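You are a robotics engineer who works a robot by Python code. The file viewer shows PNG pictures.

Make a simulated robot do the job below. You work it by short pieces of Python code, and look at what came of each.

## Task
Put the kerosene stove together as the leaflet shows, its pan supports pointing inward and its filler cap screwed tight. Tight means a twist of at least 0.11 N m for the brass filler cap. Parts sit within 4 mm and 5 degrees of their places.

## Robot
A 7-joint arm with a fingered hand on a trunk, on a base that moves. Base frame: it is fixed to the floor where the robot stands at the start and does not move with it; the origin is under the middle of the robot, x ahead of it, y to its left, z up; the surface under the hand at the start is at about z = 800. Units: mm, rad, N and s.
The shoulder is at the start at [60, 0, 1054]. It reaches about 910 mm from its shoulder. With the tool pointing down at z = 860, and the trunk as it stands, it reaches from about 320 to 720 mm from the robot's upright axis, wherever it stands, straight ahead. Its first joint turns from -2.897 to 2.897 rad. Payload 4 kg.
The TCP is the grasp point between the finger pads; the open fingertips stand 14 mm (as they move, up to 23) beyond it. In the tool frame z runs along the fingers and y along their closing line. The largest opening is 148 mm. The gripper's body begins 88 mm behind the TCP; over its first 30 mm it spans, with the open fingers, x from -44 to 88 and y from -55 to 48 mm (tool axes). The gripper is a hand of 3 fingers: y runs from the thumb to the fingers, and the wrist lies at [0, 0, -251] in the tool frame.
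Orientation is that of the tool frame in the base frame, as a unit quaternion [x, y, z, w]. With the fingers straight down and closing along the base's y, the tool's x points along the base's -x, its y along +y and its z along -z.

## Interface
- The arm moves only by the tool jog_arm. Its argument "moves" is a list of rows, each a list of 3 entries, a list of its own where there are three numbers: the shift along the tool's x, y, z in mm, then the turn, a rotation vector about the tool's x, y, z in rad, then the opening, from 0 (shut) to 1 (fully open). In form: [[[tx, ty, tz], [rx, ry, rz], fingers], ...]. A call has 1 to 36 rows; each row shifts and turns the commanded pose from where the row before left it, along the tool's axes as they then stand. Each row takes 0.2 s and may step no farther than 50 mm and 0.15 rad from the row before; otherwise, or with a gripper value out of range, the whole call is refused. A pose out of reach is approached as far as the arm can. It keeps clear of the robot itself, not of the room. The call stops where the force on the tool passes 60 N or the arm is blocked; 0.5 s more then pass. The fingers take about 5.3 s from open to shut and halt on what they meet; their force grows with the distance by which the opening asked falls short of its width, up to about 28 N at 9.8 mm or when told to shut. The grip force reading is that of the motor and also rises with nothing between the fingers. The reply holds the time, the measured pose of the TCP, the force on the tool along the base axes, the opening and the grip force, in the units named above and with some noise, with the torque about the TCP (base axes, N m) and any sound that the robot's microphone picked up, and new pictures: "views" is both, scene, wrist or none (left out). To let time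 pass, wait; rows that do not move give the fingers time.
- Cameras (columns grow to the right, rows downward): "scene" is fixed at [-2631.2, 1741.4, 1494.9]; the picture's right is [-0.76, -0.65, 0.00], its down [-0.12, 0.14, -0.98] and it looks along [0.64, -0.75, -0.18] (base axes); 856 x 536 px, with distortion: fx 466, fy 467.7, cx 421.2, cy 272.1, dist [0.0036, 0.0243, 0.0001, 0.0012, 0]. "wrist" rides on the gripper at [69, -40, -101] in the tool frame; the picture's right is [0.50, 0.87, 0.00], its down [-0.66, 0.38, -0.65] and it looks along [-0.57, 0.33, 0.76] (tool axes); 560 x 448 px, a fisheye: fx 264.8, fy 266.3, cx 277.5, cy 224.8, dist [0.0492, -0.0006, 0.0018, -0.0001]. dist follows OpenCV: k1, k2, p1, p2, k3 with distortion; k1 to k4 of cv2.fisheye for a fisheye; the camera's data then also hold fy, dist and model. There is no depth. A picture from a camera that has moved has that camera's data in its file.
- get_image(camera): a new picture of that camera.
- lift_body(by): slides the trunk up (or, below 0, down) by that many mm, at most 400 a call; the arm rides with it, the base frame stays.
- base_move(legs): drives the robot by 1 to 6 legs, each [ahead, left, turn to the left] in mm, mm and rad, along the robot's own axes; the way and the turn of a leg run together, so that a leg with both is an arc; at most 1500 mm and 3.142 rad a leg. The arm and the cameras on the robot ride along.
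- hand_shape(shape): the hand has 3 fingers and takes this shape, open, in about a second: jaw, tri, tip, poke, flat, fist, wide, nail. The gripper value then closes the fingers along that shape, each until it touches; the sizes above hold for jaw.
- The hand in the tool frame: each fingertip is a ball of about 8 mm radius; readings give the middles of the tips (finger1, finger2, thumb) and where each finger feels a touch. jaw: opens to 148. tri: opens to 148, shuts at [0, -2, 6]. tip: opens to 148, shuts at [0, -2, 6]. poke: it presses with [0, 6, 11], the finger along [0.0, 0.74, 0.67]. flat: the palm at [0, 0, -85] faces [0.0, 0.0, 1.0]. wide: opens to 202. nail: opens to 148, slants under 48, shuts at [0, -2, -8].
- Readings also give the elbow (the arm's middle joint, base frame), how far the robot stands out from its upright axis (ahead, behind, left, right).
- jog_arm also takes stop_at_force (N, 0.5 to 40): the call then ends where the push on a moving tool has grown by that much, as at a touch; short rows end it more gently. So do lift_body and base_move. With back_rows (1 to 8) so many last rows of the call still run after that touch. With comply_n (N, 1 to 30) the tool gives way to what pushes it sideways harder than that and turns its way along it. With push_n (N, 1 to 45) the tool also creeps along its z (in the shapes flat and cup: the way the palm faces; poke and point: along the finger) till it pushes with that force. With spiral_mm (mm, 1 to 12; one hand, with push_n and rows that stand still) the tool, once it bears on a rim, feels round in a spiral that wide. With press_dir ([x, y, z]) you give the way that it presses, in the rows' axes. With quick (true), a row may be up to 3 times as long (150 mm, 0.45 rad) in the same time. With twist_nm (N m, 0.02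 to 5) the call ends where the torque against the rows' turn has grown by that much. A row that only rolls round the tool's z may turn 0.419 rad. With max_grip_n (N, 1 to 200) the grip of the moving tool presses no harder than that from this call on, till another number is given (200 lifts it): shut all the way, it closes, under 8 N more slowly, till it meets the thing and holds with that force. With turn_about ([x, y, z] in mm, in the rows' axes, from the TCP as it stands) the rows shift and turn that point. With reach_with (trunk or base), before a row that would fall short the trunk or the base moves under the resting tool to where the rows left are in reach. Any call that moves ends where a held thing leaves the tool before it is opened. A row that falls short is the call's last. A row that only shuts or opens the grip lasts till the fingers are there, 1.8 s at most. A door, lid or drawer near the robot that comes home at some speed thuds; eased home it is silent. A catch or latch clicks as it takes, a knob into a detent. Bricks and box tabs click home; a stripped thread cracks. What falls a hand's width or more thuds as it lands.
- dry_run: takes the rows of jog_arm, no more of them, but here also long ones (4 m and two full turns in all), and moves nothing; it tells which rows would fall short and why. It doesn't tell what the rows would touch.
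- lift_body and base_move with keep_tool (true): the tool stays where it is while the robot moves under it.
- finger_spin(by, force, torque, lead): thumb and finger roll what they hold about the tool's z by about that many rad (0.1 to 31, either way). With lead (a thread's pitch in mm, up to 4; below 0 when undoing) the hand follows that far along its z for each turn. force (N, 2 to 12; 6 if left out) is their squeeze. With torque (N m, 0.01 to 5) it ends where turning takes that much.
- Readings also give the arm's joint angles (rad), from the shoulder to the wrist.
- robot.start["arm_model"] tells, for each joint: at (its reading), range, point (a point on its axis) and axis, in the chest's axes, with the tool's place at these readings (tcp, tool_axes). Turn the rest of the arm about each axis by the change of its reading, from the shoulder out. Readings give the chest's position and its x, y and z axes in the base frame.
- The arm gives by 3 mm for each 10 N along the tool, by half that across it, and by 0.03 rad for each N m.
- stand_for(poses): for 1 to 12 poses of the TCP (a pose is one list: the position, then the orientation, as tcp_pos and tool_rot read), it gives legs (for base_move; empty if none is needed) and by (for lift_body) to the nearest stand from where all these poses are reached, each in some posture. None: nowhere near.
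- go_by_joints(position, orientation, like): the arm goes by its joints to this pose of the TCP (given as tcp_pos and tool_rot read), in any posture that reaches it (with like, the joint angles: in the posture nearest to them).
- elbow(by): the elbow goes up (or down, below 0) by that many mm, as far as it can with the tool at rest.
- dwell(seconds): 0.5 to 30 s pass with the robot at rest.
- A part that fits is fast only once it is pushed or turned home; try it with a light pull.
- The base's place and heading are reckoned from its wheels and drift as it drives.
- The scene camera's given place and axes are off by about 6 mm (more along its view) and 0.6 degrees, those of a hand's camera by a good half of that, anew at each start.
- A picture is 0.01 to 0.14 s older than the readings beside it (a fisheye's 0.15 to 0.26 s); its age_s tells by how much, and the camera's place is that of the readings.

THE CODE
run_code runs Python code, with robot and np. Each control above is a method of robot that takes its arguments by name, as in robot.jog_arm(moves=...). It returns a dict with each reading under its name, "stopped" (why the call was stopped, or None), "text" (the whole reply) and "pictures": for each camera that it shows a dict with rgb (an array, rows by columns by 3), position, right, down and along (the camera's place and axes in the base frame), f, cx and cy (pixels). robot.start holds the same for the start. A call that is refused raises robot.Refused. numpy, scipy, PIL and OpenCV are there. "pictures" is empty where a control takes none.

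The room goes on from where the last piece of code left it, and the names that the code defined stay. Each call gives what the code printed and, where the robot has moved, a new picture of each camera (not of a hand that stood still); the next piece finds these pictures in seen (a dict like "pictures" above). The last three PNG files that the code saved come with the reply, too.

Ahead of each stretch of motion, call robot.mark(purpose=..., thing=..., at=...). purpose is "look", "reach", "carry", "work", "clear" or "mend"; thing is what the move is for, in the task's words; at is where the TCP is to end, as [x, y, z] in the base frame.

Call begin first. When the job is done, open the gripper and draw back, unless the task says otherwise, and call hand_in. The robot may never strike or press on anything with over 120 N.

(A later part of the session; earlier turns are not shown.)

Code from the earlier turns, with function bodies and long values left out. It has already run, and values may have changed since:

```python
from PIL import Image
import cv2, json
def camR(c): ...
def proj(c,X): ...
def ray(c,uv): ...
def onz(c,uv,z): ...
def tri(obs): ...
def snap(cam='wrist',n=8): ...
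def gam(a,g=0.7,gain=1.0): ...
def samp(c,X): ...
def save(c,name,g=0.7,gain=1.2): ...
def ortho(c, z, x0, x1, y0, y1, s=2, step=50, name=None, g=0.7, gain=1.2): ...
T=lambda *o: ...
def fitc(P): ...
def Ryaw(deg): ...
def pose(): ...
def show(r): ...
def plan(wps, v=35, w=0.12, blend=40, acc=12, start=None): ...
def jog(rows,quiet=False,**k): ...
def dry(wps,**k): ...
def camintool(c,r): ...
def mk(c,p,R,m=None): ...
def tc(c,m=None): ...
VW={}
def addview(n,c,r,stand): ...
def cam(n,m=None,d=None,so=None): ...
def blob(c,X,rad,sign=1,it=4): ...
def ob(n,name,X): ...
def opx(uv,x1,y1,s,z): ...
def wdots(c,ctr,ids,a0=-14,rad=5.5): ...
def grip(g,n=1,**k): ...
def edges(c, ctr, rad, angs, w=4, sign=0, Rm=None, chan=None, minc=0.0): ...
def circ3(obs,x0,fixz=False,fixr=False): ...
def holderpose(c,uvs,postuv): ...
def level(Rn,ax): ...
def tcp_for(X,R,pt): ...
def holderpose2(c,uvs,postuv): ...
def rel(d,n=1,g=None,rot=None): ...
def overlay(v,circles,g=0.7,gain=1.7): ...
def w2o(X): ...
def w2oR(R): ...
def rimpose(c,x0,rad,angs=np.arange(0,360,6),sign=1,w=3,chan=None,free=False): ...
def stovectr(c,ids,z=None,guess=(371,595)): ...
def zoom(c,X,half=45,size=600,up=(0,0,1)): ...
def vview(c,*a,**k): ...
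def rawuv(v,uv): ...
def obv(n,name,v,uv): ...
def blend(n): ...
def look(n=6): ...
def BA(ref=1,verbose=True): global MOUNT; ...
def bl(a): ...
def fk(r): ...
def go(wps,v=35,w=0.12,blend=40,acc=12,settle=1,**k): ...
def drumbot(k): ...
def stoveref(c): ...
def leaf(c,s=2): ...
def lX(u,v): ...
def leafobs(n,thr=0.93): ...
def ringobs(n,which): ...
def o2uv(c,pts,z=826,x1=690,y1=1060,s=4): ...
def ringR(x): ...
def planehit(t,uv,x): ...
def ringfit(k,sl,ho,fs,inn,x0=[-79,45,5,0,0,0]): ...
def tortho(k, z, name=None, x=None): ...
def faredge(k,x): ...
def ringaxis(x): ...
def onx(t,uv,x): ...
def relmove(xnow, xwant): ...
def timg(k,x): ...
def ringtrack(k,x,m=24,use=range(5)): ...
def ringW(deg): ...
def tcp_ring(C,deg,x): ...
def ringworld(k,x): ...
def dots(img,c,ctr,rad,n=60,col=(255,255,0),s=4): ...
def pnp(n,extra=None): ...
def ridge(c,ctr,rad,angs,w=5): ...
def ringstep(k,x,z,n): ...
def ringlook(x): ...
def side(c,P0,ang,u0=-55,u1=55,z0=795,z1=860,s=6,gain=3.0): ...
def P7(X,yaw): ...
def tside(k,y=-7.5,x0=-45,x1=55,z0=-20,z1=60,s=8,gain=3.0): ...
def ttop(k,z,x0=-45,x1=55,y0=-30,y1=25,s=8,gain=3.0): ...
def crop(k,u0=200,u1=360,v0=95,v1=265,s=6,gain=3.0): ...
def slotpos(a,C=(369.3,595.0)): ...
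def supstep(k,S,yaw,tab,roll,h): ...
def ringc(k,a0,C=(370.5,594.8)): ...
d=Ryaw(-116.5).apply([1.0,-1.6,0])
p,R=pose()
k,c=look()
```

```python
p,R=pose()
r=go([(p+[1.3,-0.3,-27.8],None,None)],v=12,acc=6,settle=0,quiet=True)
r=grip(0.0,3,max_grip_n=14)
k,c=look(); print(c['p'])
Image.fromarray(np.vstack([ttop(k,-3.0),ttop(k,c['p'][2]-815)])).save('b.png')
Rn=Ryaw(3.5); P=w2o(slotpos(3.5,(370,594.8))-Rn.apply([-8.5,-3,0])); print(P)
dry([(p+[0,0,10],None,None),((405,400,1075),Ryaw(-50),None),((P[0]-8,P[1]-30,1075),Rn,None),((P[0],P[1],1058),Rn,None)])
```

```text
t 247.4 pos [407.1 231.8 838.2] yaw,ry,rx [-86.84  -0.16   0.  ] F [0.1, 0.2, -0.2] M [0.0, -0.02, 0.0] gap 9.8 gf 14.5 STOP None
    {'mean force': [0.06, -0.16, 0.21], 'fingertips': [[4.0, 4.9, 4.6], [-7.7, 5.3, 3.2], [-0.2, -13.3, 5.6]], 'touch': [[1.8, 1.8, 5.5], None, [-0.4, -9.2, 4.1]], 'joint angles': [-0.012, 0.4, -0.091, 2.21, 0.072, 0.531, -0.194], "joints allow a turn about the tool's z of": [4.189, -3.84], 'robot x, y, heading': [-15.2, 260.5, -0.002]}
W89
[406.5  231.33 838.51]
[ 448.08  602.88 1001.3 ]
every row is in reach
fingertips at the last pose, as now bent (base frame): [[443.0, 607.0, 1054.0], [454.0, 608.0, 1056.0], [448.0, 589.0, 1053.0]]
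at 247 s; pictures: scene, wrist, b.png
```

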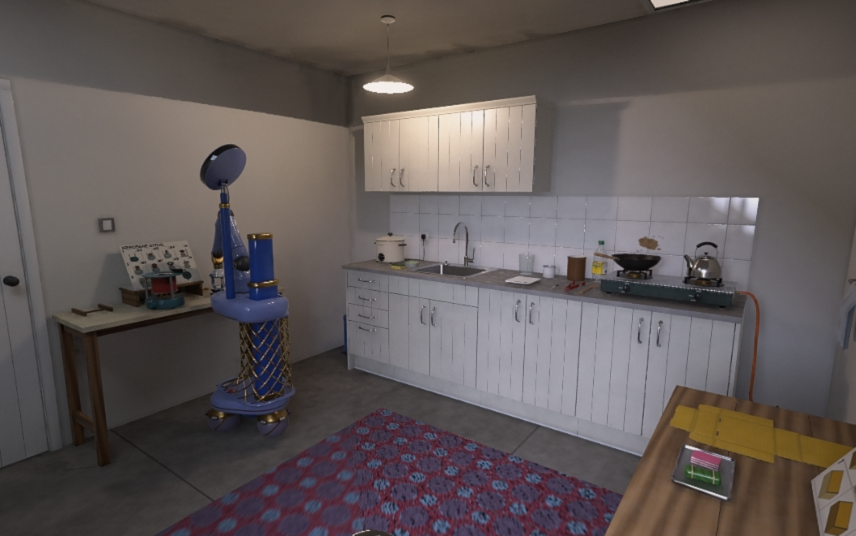

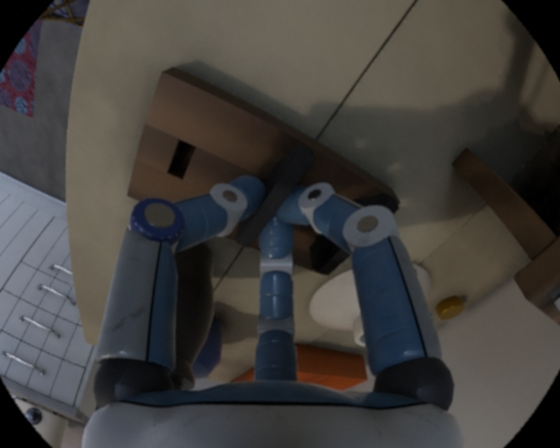

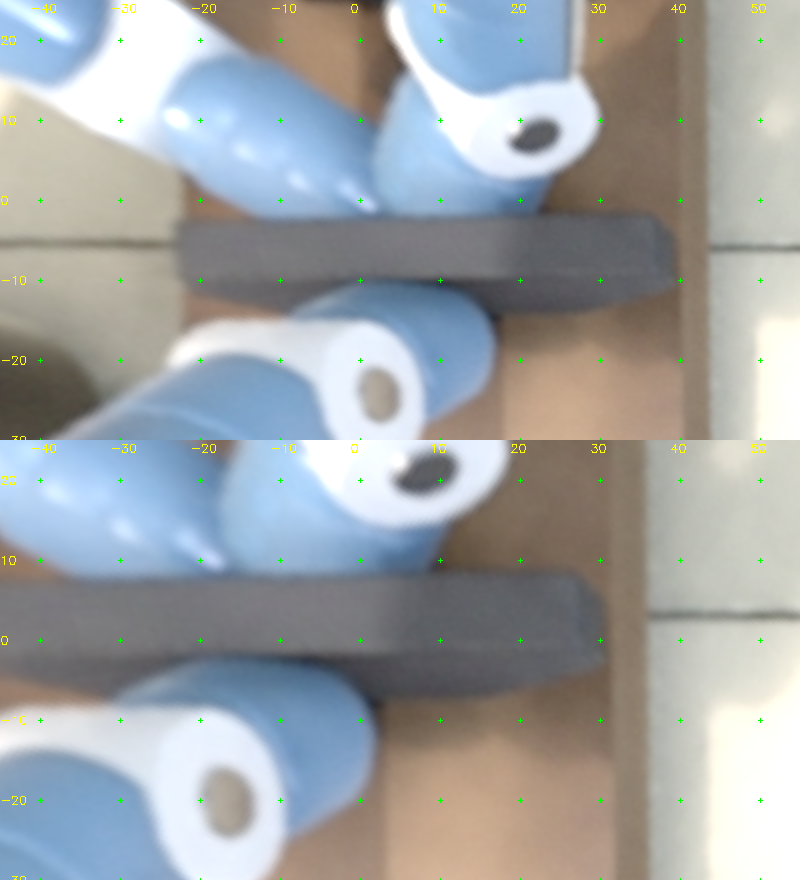

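```python
robot.mark(purpose='carry',thing='pan support',at=[448,604,1023])
def Rsup(yaw,roll=3.4): return level(Ryaw(yaw),[0,np.sin(np.radians(roll)),np.cos(np.radians(roll))])
# where the TCP stood, relative to the ring centre, when the first support was seated
rel1=Ryaw(-116.5).inv().apply(np.r_[cam('W86')['p'][:2]-[370.14,595.19],0]); print(rel1)
Rn=Rsup(3.5); P=w2o(np.array([369.6,595,0])+Ryaw(3.5).apply(rel1+[0,1,0])); print(P)
p,R=pose()
r=go([(p+[0,0,34],None,None),((408,420,1072),Ryaw(-40),None),((P[0]-6,P[1]-30,1070),Rn,None),((P[0],P[1],1052),Rn,None)],v=30,blend=14,acc=6,settle=3)
k,c=look(); print(c['p']); C0=ringc(k,3.5)
ortho(c,1001.3,245,495,470,720,s=4,step=20,name='a.png',gain=2.0)
Image.fromarray(np.vstack([ttop(k,-3.0),ttop('W83',-3.0)])).save('b.png')
print(Ryaw(3.5).inv().apply(np.r_[c['p'][:2]-C0[:2],0]))
```

```text
[-79.27   2.99   0.  ]
[448.19 604.11   0.  ]
t 252.5 pos [ 448.   603.8 1053.7] yaw,ry,rx [ 3.55 -0.22 -3.32] F [-0.2, 0.3, -0.8] M [-0.02, -0.02, 0.01] gap 9.6 gf 13.7 STOP None
    {'mean force': [-0.18, 0.4, -0.66], 'fingertips': [[4.0, 4.9, 4.6], [-7.7, 5.3, 3.2], [-0.2, -13.3, 5.6]], 'touch': [[2.0, 1.5, 5.1], None, [-0.4, -8.5, 4.1]], 'joint angles': [-0.543, 0.595, 0.337, 1.145, -0.23, 1.473, -0.78], "joints allow a turn about the tool's z of": [4.189, -2.443], 'robot x, y, heading': [-15.2, 260.5, -0.002]}
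W90
[ 448.83  603.71 1053.49]
W90 ring [370.59 594.31 112.86  56.02] 0.1 24 13
[-78.67   4.6    0.  ]
at 253 s; pictures: scene, wrist, a.png, b.png
```

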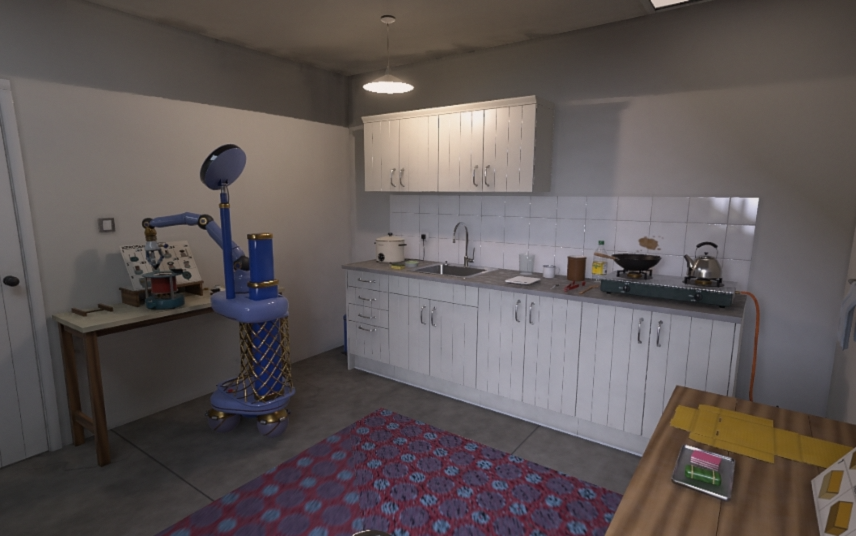

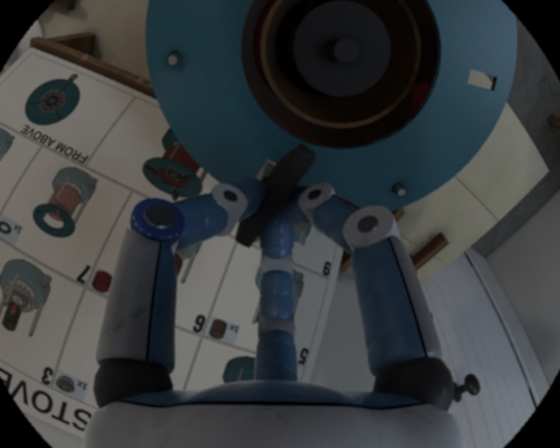

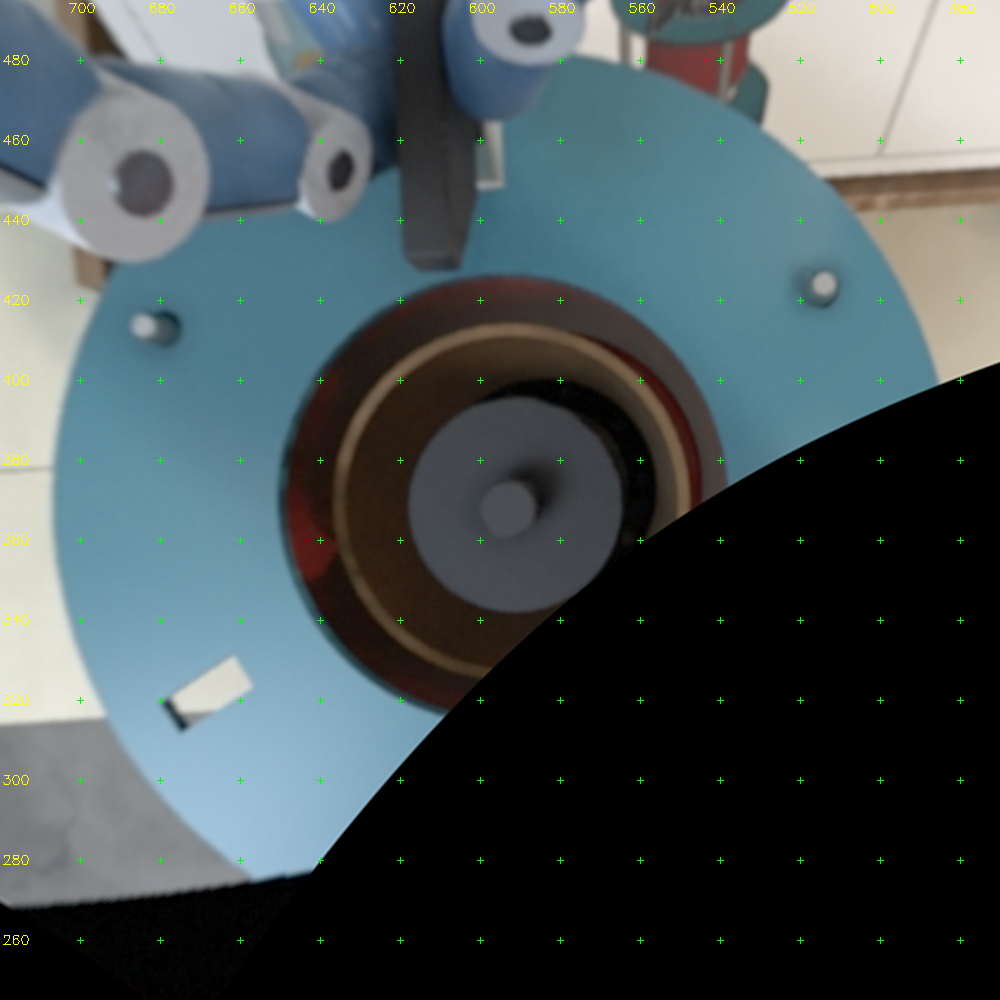

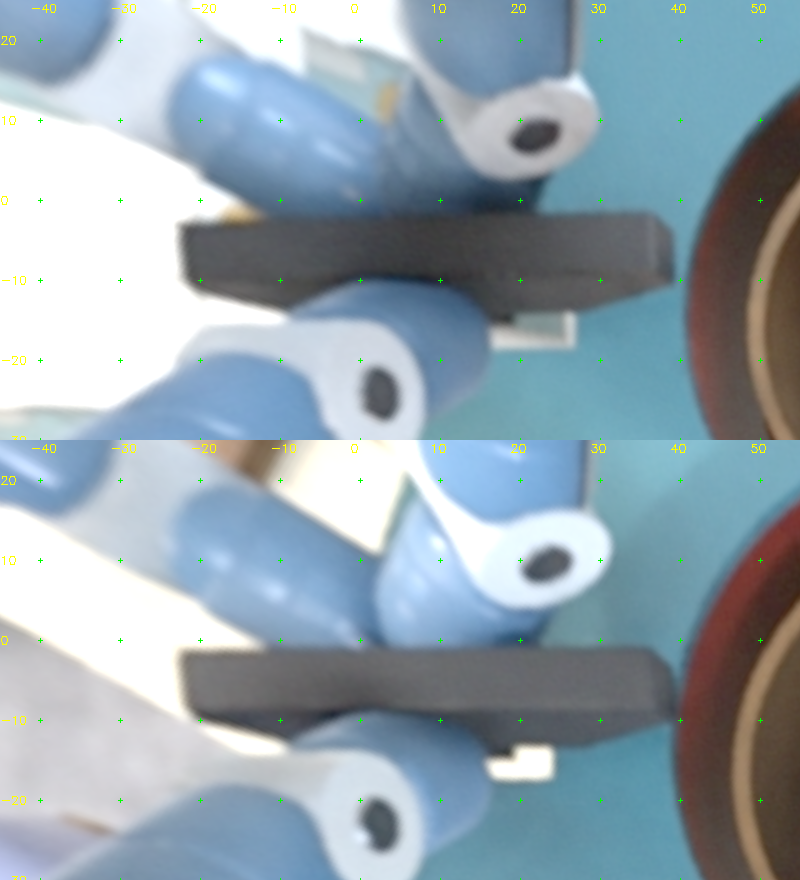

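```python
r=jog(rel([0.5,0.2,-11],3,rot=np.radians([0,0,0.8]))+rel([0,0,-24],9)+rel([0,0,0],1),stop_at_force=6)
k,c=look(); print(c['p']); C0=ringc(k,3.5); print(Ryaw(3.5).inv().apply(np.r_[c['p'][:2]-C0[:2],0]))
Image.fromarray(np.vstack([ttop(k,-3.0),ttop('W86',-3.0)])).save('b.png')
```

```text
t 254.6 pos [ 448.2  603.3 1036.2] yaw,ry,rx [ 4.58 -0.25 -3.43] F [0.0, 0.1, -0.1] M [0.0, 0.01, -0.01] gap 9.8 gf 14.1 STOP stopped in row 8: the force on the tool changed by as much as was asked; the commanded pose now lies on the row's line, as far along as the tool got
    {'fingertips': [[4.0, 4.9, 4.6], [-7.7, 5.3, 3.2], [0.4, -14.6, 5.1]], 'touch': [None, None, [0.0, -8.3, 4.2]], 'joint angles': [-0.539, 0.602, 0.339, 1.187, -0.236, 1.426, -0.791], "joints allow a turn about the tool's z of": [4.189, -2.443], 'robot x, y, heading': [-15.2, 260.5, -0.002], 'stopped in row 8': "the force on the tool changed by as much as was asked; the commanded pose now lies on the row's line, as far along as the tool got"}
W91
[ 448.06  604.02 1036.26]
W91 ring [369.65 593.43 112.67  55.84] 0.1 23 13
[-78.91   5.79   0.  ]
at 255 s; pictures: scene, wrist, b.png
```

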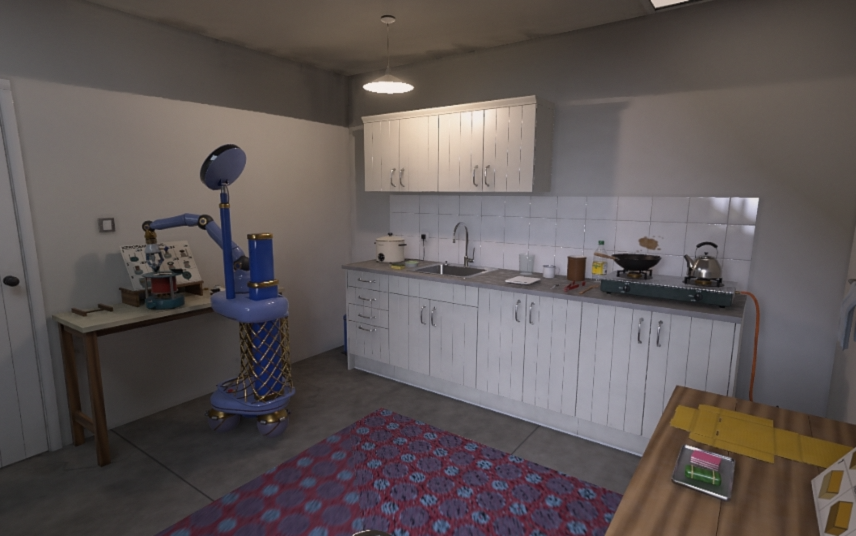

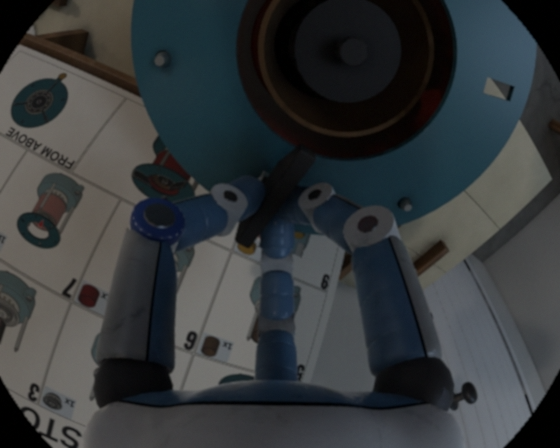

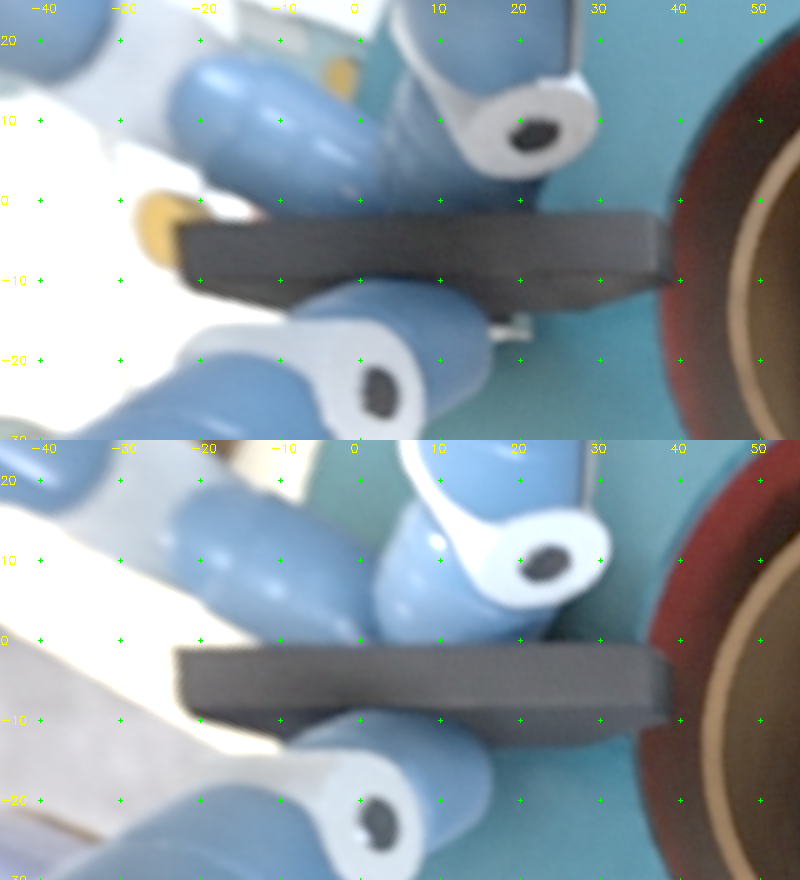

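```python
d=Ryaw(3.5).apply([0,-1.7,0])
r=jog(rel(d,2)+rel([0,0,-18],7)+rel([0,0,0],1),stop_at_force=7)
k,c=look(); print(c['p']); C0=ringc(k,3.5); print(Ryaw(3.5).inv().apply(np.r_[c['p'][:2]-C0[:2],0]))
Image.fromarray(np.vstack([ttop(k,-3.0),ttop('W86',-3.0)])).save('b.png')
```

```text
t 256.9 pos [ 447.7  604.1 1025.5] yaw,ry,rx [ 4.58 -0.25 -3.43] F [-0.8, -0.6, 2.4] M [-0.02, 0.01, -0.01] gap 10.3 gf 13.9 STOP stopped in row 9: the force on the tool changed by as much as was asked; the commanded pose now lies on the row's line, as far along as the tool got
    {'fingertips': [[4.0, 4.9, 4.6], [-7.7, 5.3, 3.2], [0.4, -14.6, 5.1]], 'touch': [None, None, [0.2, -8.7, 6.1]], 'joint angles': [-0.534, 0.604, 0.337, 1.218, -0.236, 1.393, -0.787], "joints allow a turn about the tool's z of": [4.189, -2.443], 'robot x, y, heading': [-15.2, 260.5, -0.002], 'stopped in row 9': "the force on the tool changed by as much as was asked; the commanded pose now lies on the row's line, as far along as the tool got"}
W92
[ 448.07  602.65 1025.64]
W92 ring [369.43 593.48 113.18  55.99] 0.11 23 13
[-79.05   4.36   0.  ]
at 257 s; pictures: scene, wrist, b.png
```

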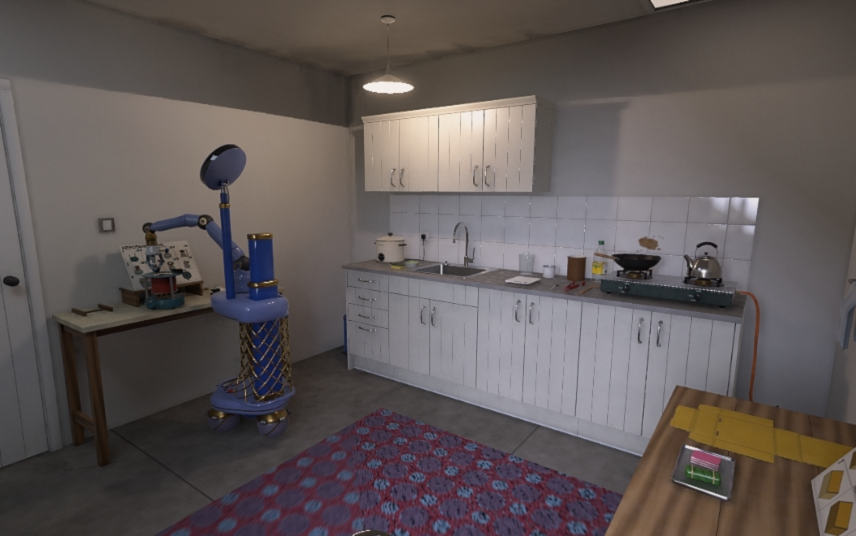

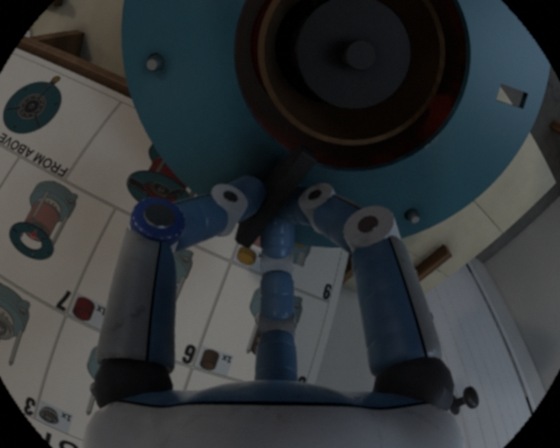

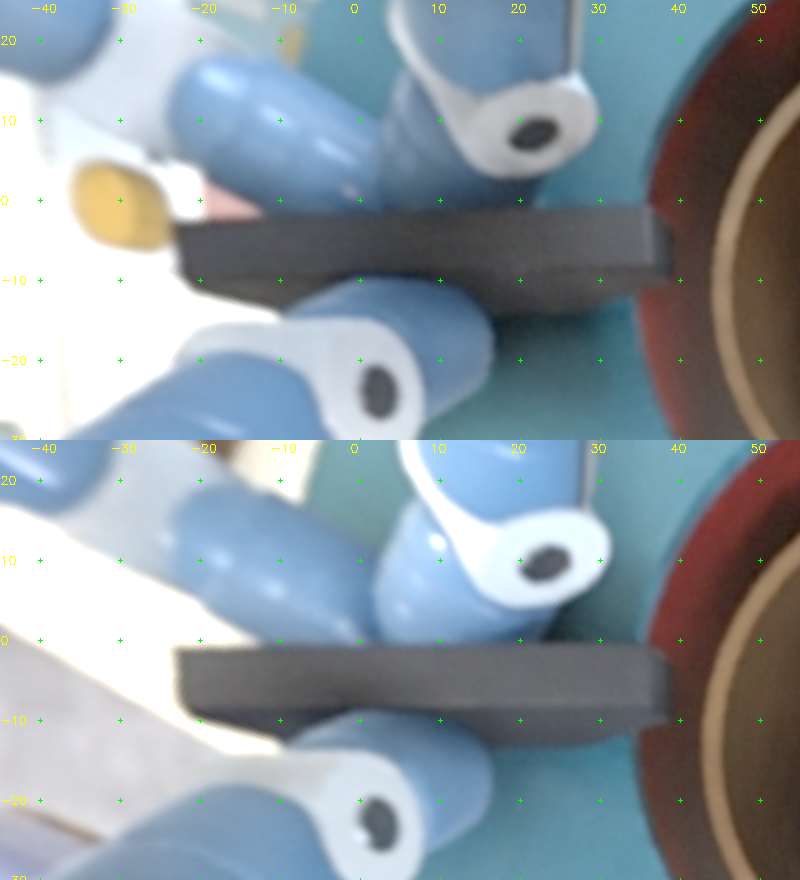

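```python
ims=[]
for n in ('W78','W81','W88','W89'):
    c=cam(n); v=zoom(c,np.array([510,310,870.]),110,560); a=gam(v['rgb'],0.6,2.5).copy()
    for X in ([480,282,880],[508,300,905],[480,282,910]): cv2.circle(a,tuple(int(q) for q in proj(v,np.array(X,float))),4,(0,255,0),1)
    ims.append(a)
Image.fromarray(np.vstack([np.hstack(ims[:2]),np.hstack(ims[2:])])).save('a.png')
print(tri([(cam('W88'),(487,237)),(cam('W89'),(514,280)),(cam('W79'),(516,266)),(cam('W80'),(535,300))]))
print(tri([(cam('W88'),(521,257)),(cam('W81'),(422,250)),(cam('W79'),(544,282))]))
```

```text
(array([499.12, 293.89, 885.44]), [array([-0.1, -0.3]), array([ 1.2, -1.3]), array([-1.3,  1.3]), array([ 0.6, -0.1])])
(array([508.19, 303.43, 902.62]), [array([ 1.6, -1.8]), array([-0. ,  0.1]), array([-1.3,  1.2])])
at 257 s; pictures: a.png
```

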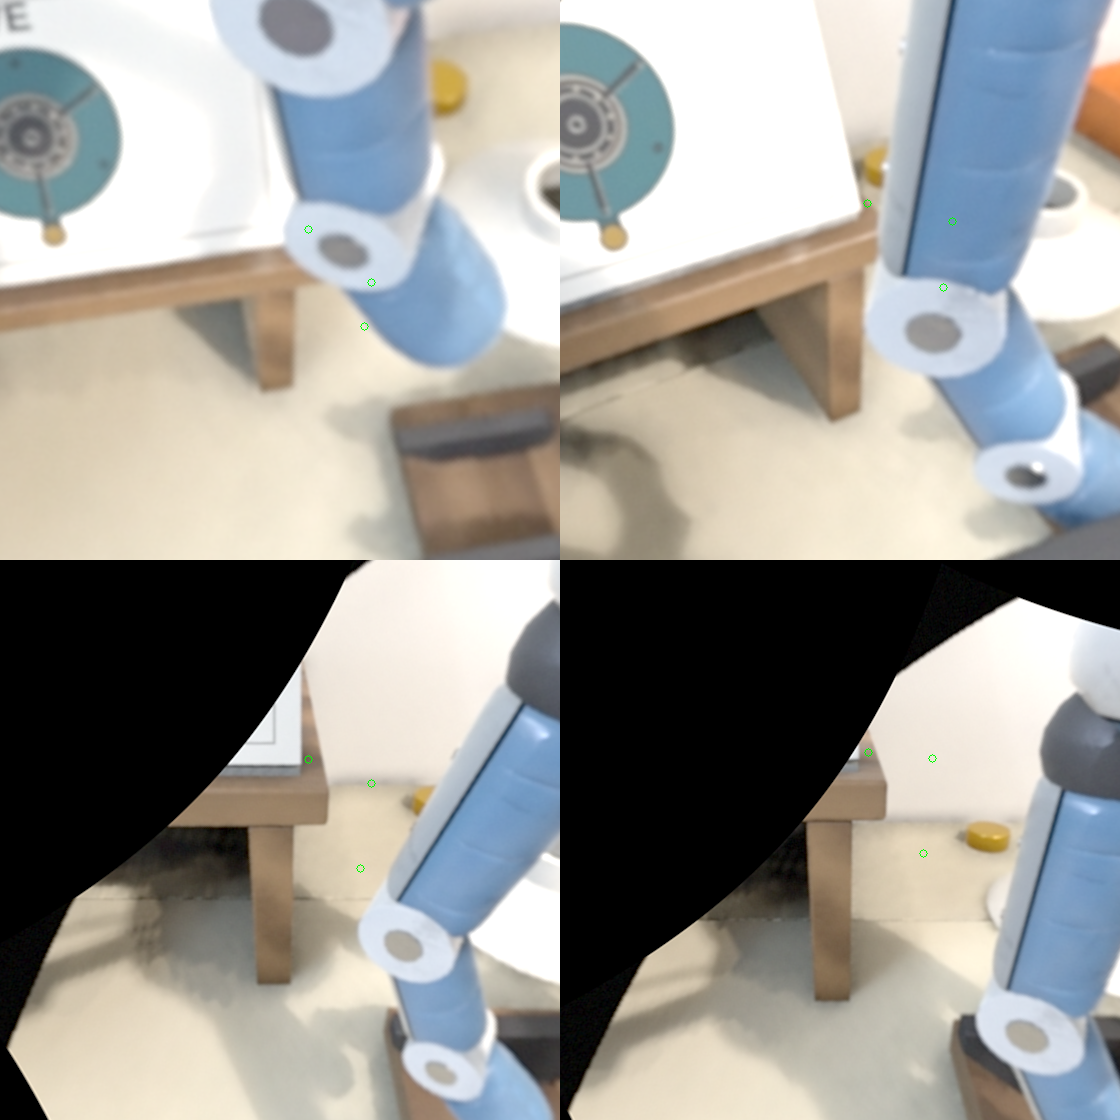

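```python
t=tc(VW['W88']['c']); d=ray(t,np.array([139.,213])); print('knuckle',t['position']+d*(10-t['position'][0])/d[0])
robot.mark(purpose='clear',thing='pan support',at=[446,600,1065])
r=jog(rel([0,0,0],2,g=0.17),quiet=True)
p,R=pose()
robot.mark(purpose='reach',thing='pan support',at=[455,233,839])
r=go([(p+[0,0,40],None,0.18),((420,430,1065),Ryaw(-35),None),((420,245,930),Ryaw(-86.8),None),((450,232,868),None,None)],v=35,blend=18,acc=10,settle=3)
k,c=look(); print(c['p'])
Image.fromarray(np.vstack([ttop(k,c['p'][2]-842.3),ttop(k,c['p'][2]-815)])).save('b.png')
```

```text
knuckle [ 10.   -52.98 -41.09]
t 263.1 pos [449.1 231.9 868.3] yaw,ry,rx [-86.92   0.25   0.24] F [0.2, -0.6, -0.5] M [-0.01, 0.02, 0.01] gap 27.5 gf 0.1 STOP None
    {'mean force': [0.2, -0.35, -0.1], 'fingertips': [[18.6, 9.9, 5.8], [-19.3, 10.5, 5.5], [-0.2, -22.2, 5.7]], 'joint angles': [0.003, 0.424, -0.068, 2.033, 0.051, 0.691, -0.159], "joints allow a turn about the tool's z of": [4.014, -3.84], 'robot x, y, heading': [-15.2, 260.5, -0.002]}
W93
[449.32 231.51 868.28]
at 263 s; pictures: scene, wrist, b.png
```

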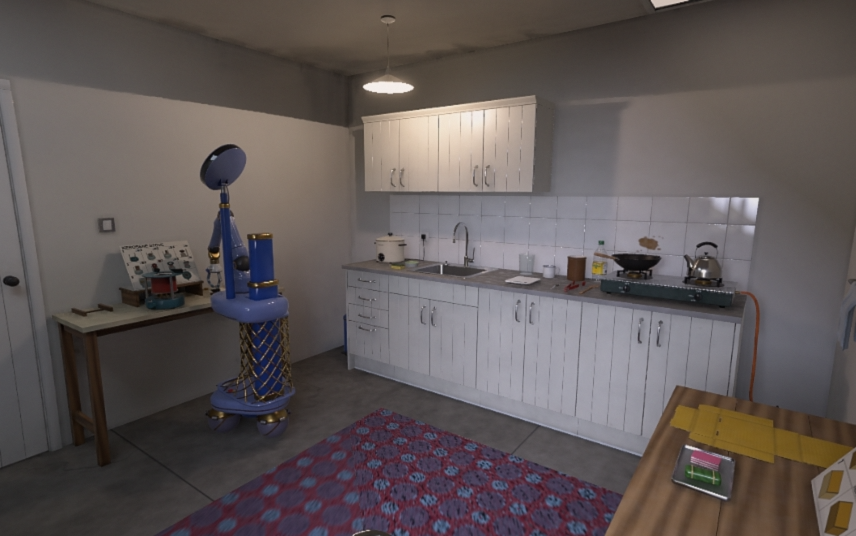

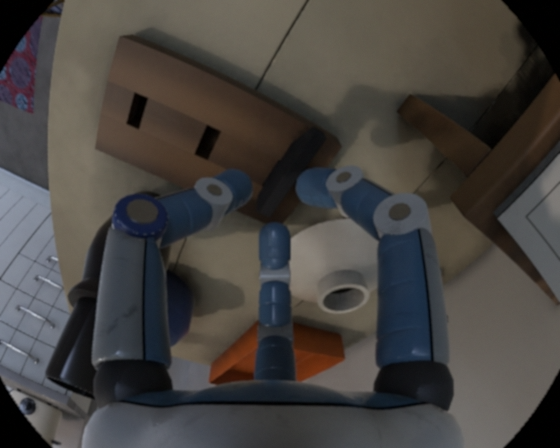

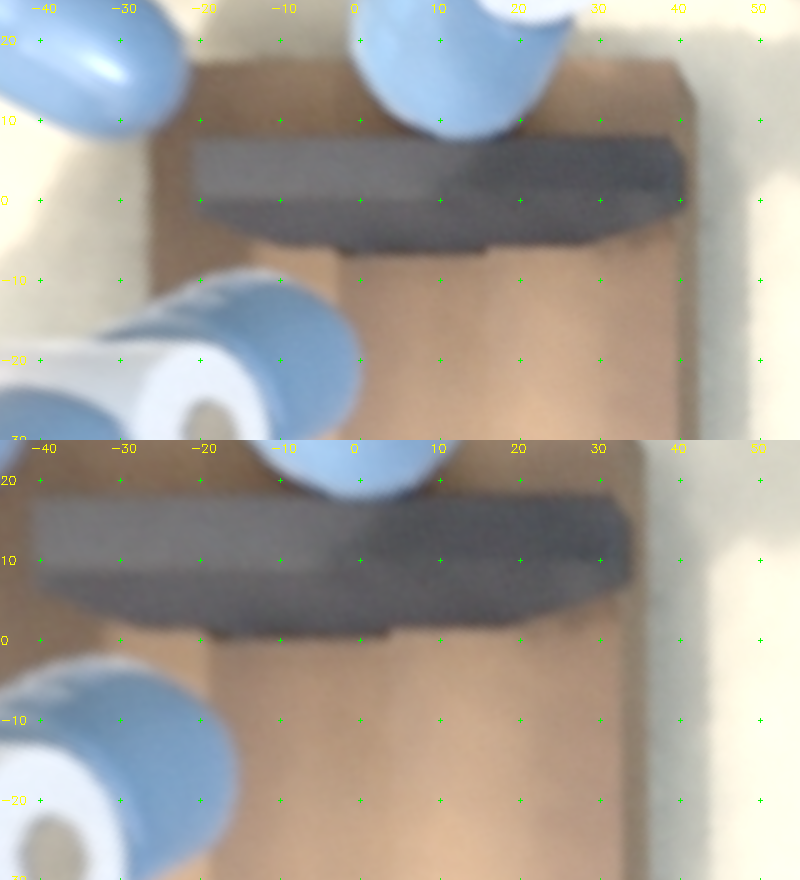

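```python
c=cam('W93'); d=c['R'].apply([0.3,8.0,0]); K=onz(c,np.array([452.,198]),885.4); Kt=c['R'].inv().apply(K-c['p']-d); print(K,Kt,'radial',Kt[:2]@[.866,.5],'tang',Kt[:2]@[-.5,.866])
if Kt[:2]@[.866,.5]>67:
    p,R=pose()
    r=go([(p+d+[0,0,-11],None,None),(p+d+[0,0,-29.3],None,None)],v=12,acc=6,blend=4,settle=0,quiet=True)
    r=grip(0.0,3,max_grip_n=14)
    k,c=look(); print(c['p'])
    Image.fromarray(np.vstack([ttop(k,-3.0),ttop(k,c['p'][2]-815)])).save('b.png')
    Rn=Rsup(123.5); P=w2o(np.array([369.6,595,0])+Ryaw(123.5).apply(rel1)); print(P); p,R=pose()
    dry([(p+[0,0,20],None,None),((420,255,920),Ryaw(-70),None),((370,430,1075),Ryaw(20),None),((P[0]+6,P[1]-40,1075),Rn,None),((P[0],P[1],1020),Rn,None)])
    print([ (j['range']) for j in robot.start['arm_model']['joints']] if 'joints' in robot.start['arm_model'] else robot.start['arm_model'])
```

```text
[500.84 293.84 885.4 ] [ 59.26  46.71 -17.09] radial 74.67277059898356 tang 10.818414111963884
t 266.3 pos [456.  232.7 838. ] yaw,ry,rx [-86.92   0.25   0.24] F [0.3, -0.4, 0.1] M [0.01, 0.0, 0.03] gap 9.7 gf 14.1 STOP None
    {'mean force': [0.43, 0.06, 0.08], 'fingertips': [[4.4, 4.5, 5.2], [-6.9, 5.2, 3.9], [-0.6, -13.8, 4.7]], 'touch': [None, None, [0.0, -8.9, 4.8]], 'joint angles': [0.007, 0.503, -0.061, 2.019, 0.058, 0.625, -0.164], "joints allow a turn about the tool's z of": [4.014, -3.84], 'robot x, y, heading': [-15.2, 260.5, -0.002]}
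W94
[456.62 232.32 838.06]
[323.09 659.79   0.  ]
every row is in reach
fingertips at the last pose, as now bent (base frame): [[322.0, 653.0, 1014.0], [315.0, 663.0, 1015.0], [335.0, 668.0, 1015.0]]
{'at': [-0.27541, 0.08063, 0.23544, 1.58947, -0.01885, 1.47358, -1.05854], 'range': [[-2.86234, 2.86234], [-1.46608, 2.05949], [-2.56563, 2.56563], [0.03491, 2.56563], [-2.86234, 2.86234], [-2.00713, 2.00713], [-3.00197, 3.00197]], 'point': [[60.0, -0.1, -161.7], [60.0, -0.1, 0.2], [67.8, 2.1, 100.9], [117.8, 25.1, 332.8], [211.0, 76.7, 359.2], [401.8, 183.9, 337.8], [401.8, 183.9, 267.8]], 'axis': [[0.0, 0.0001, -1.0], [-0.272, 0.9623, 0.0001], [0.0775, 0.0218, 0.9968], [-0.4883, 0.8725, 0.0189], [0.8676, 0.4877, -0.0969], [-0.49, 0.8717, 0.0001], [0.0, 0.0002, -1.0]], 'slides': [False, False, False, False, False, False, False], 'tcp': [401.8, 183.9, 87.2], 'tool_axes': [[-1.0, 0.0001, 0.0], [0.0001, 1.0, 0.0002], [0.0, 0.0002, -1.0]]}
at 266 s; pictures: scene, wrist, b.png
```

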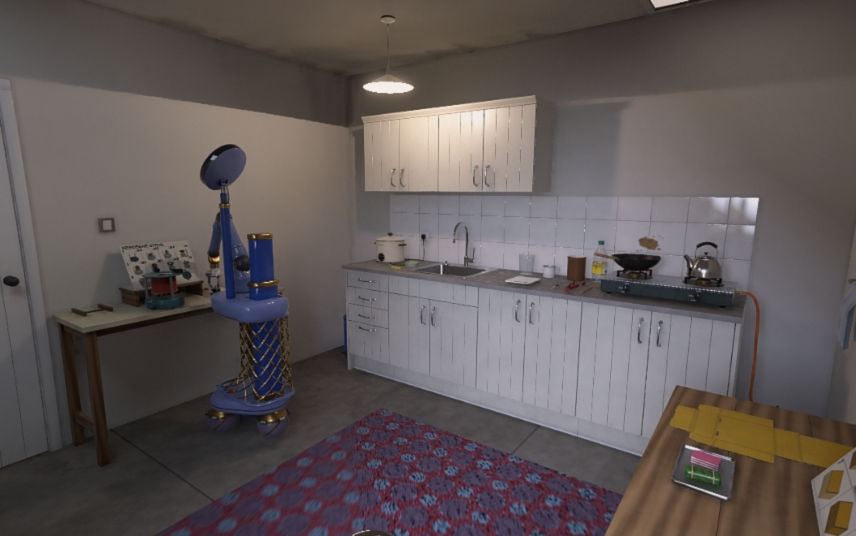

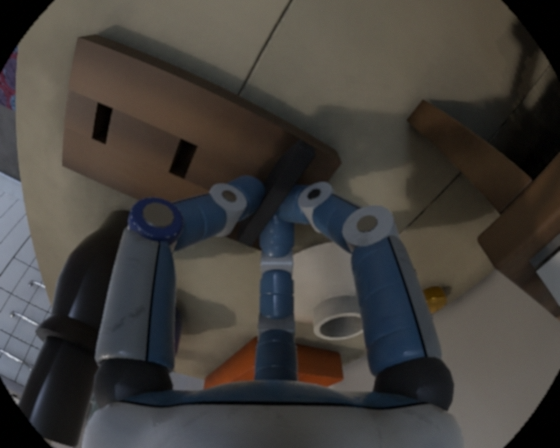

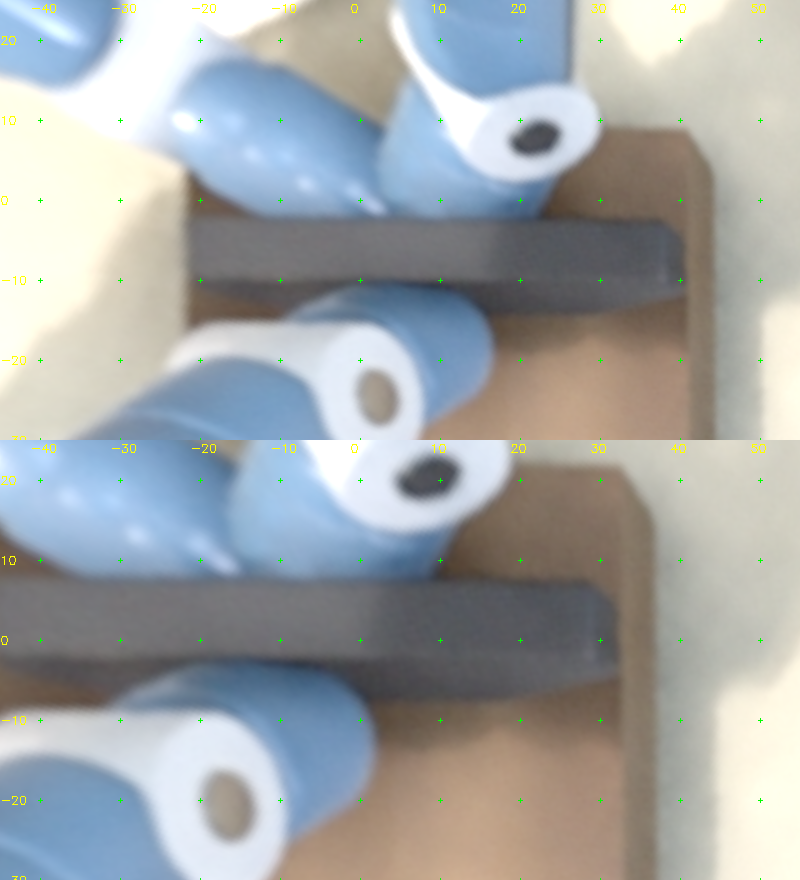

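```python
rel3=np.array([-80.4,4.0,0])
Rn=Rsup(123.5); P=w2o(np.array([369.6,594.5,0])+Ryaw(123.5).apply(rel3)); print(P); p,R=pose()
robot.mark(purpose='carry',thing='pan support',at=[round(P[0]),round(P[1]),1023])
r=go([(p+[0,0,26],None,None),((420,255,920),Ryaw(-78),None),((372,430,1088),Ryaw(20),None),((P[0]+5,P[1]-25,1082),Rn,None),((P[0],P[1],1043),Rn,None)],v=30,w=0.145,blend=12,acc=7,settle=3)
k,c=look(); print(c['p']); C0=ringc(k,123.5)
ortho(c,1001.3,245,495,470,720,s=4,step=20,name='a.png',gain=2.0)
Image.fromarray(np.vstack([ttop(k,-3.0),ttop('W83',-3.0)])).save('b.png')
print(Ryaw(123.5).inv().apply(np.r_[c['p'][:2]-C0[:2],0]))
```

```text
[321.62 659.68   0.  ]
t 273.6 pos [ 322.8  659.6 1041.9] yaw,ry,rx [123.59  -3.03   2.02] F [0.1, 0.3, -1.4] M [0.0, 0.0, -0.02] gap 9.7 gf 13.6 STOP None
    {'mean force': [0.05, 0.09, -0.81], 'fingertips': [[4.4, 4.5, 5.2], [-6.9, 5.2, 3.9], [-0.6, -13.8, 4.7]], 'touch': [[2.0, 2.4, 4.6], None, [0.4, -8.7, 4.6]], 'joint angles': [-0.529, 0.421, 0.627, 1.513, -0.29, 1.237, -2.534], "joints allow a turn about the tool's z of": [5.934, -0.524], 'robot x, y, heading': [-15.2, 260.5, -0.002]}
W95
[ 321.96  658.9  1042.32]
W95 ring [370.35 593.1  112.75  56.25] 0.03 23 13
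[-81.58   4.03   0.  ]
at 274 s; pictures: scene, wrist, a.png, b.png
```

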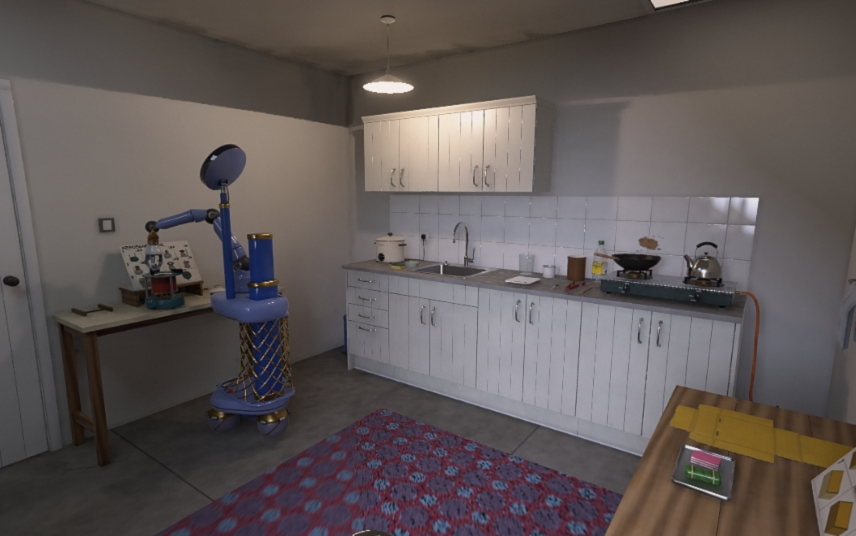

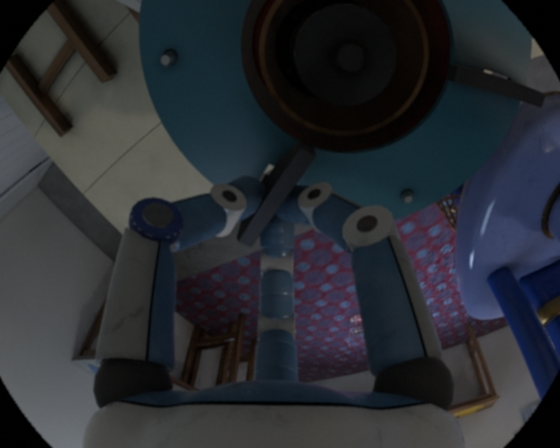

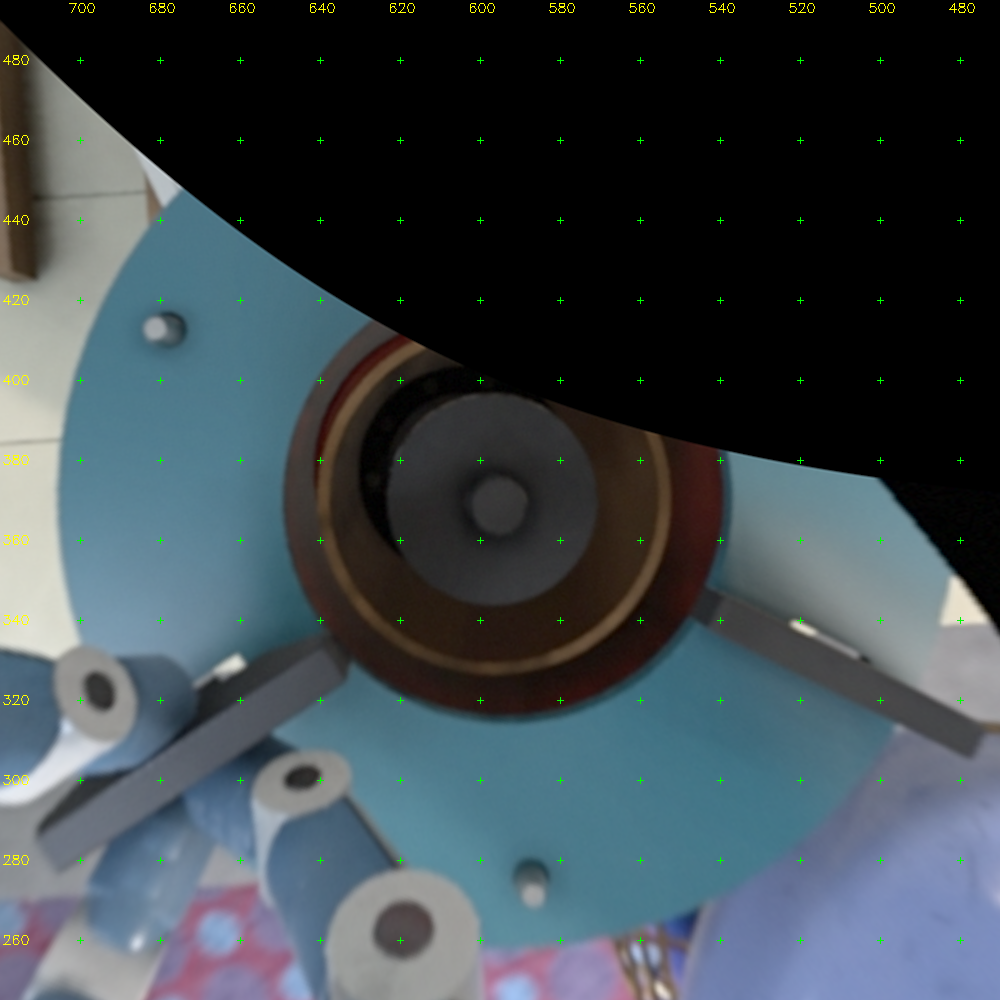

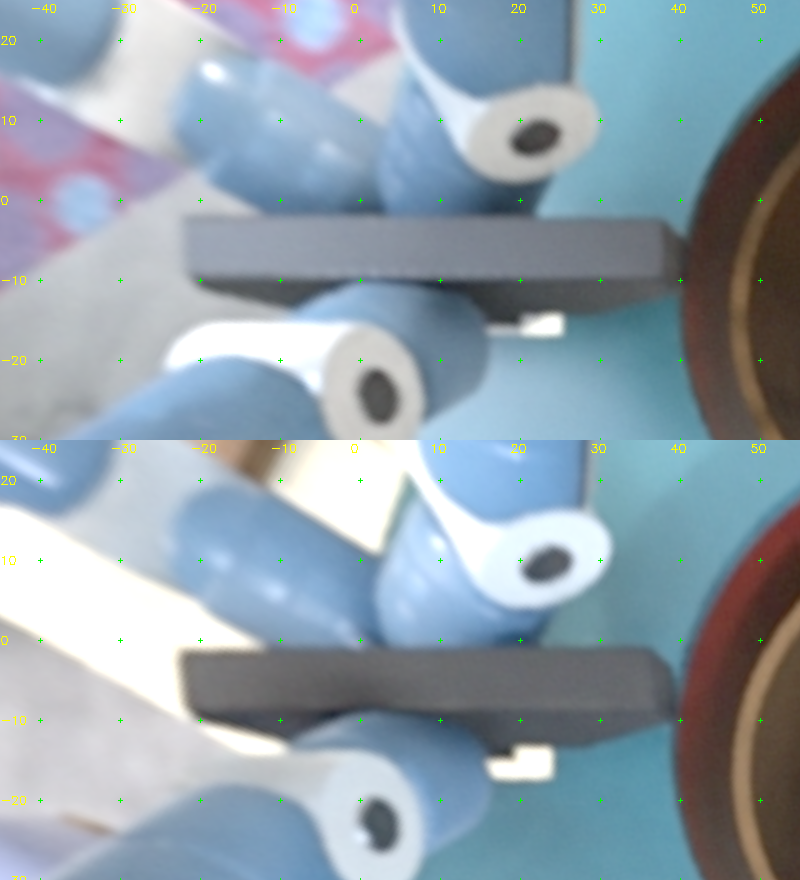

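```python
d=Ryaw(123.5).apply([1.3,0.1,0])
r=jog(rel(d+[0,0,-3],2)+rel([0,0,-21],8)+rel([0,0,0],1),stop_at_force=7)
k,c=look(); print(c['p']); C0=ringc(k,123.5); print(Ryaw(123.5).inv().apply(np.r_[c['p'][:2]-C0[:2],0]))
Image.fromarray(np.vstack([ttop(k,-3.0),ttop('W86',-3.0)])).save('b.png')
def radial(k,C,a,z,r0=30,r1=120,w=18,s=10,gain=3.0):
    c=cam(k); e=np.array([np.cos(np.radians(a)),np.sin(np.radians(a)),0]); n=np.array([-e[1],e[0],0]); u,v=np.meshgrid(np.arange(r0,r1,1/s),np.arange(w,-w,-1/s))
    im=gam(samp(c,np.array([C[0],C[1],z])+u[...,None]*e+v[...,None]*n),0.6,gain).copy()
    for uu in range(r0,r1,10):
        for vv in (-10,-4,0,4,10): cv2.drawMarker(im,(int((uu-r0)*s),int((w-vv)*s)),(0,255,0),0,5,1)
        cv2.putText(im,str(uu),(int((uu-r0)*s)-10,12),0,0.4,(255,255,0),1)
    o=c['position']-[C[0],C[1],z]; cv2.putText(im,'%s a%d z%.1f cam r%.0f t%.1f h%.0f'%(k,a,z,o@e,o@n,o[2]),(5,2*w*s-8),0,0.5,(255,255,0),1)
    return im
Image.fromarray(np.vstack([radial(k,C0,243.3,1001.3),radial(k,C0,243.3,1027.5),radial('W95',[370.35,593.1],243.3,1027.5)])).save('a.png')
```

```text
t 276.2 pos [ 321.8  659.3 1024.4] yaw,ry,rx [123.6   -3.08   2.12] F [0.4, -0.6, 1.7] M [0.03, -0.03, 0.0] gap 9.7 gf 13.6 STOP stopped in row 10: the force on the tool changed by as much as was asked; the commanded pose now lies on the row's line, as far along as the tool got
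    {'fingertips': [[3.9, 4.2, 5.5], [-6.9, 5.2, 3.9], [-0.6, -13.8, 4.7]], 'touch': [None, None, [-0.1, -8.7, 5.4]], 'joint angles': [-0.525, 0.431, 0.621, 1.555, -0.3, 1.185, -2.525], "joints allow a turn about the tool's z of": [5.934, -1.047], 'robot x, y, heading': [-15.2, 260.5, -0.002], 'stopped in row 10': "the force on the tool changed by as much as was asked; the commanded pose now lies on the row's line, as far along as the tool got"}
W96
[ 321.63  658.62 1024.82]
W96 ring [369.65 593.85 113.17  56.37] 0.04 23 13
[-80.52   4.29   0.  ]
at 276 s; pictures: scene, wrist, b.png, a.png
```

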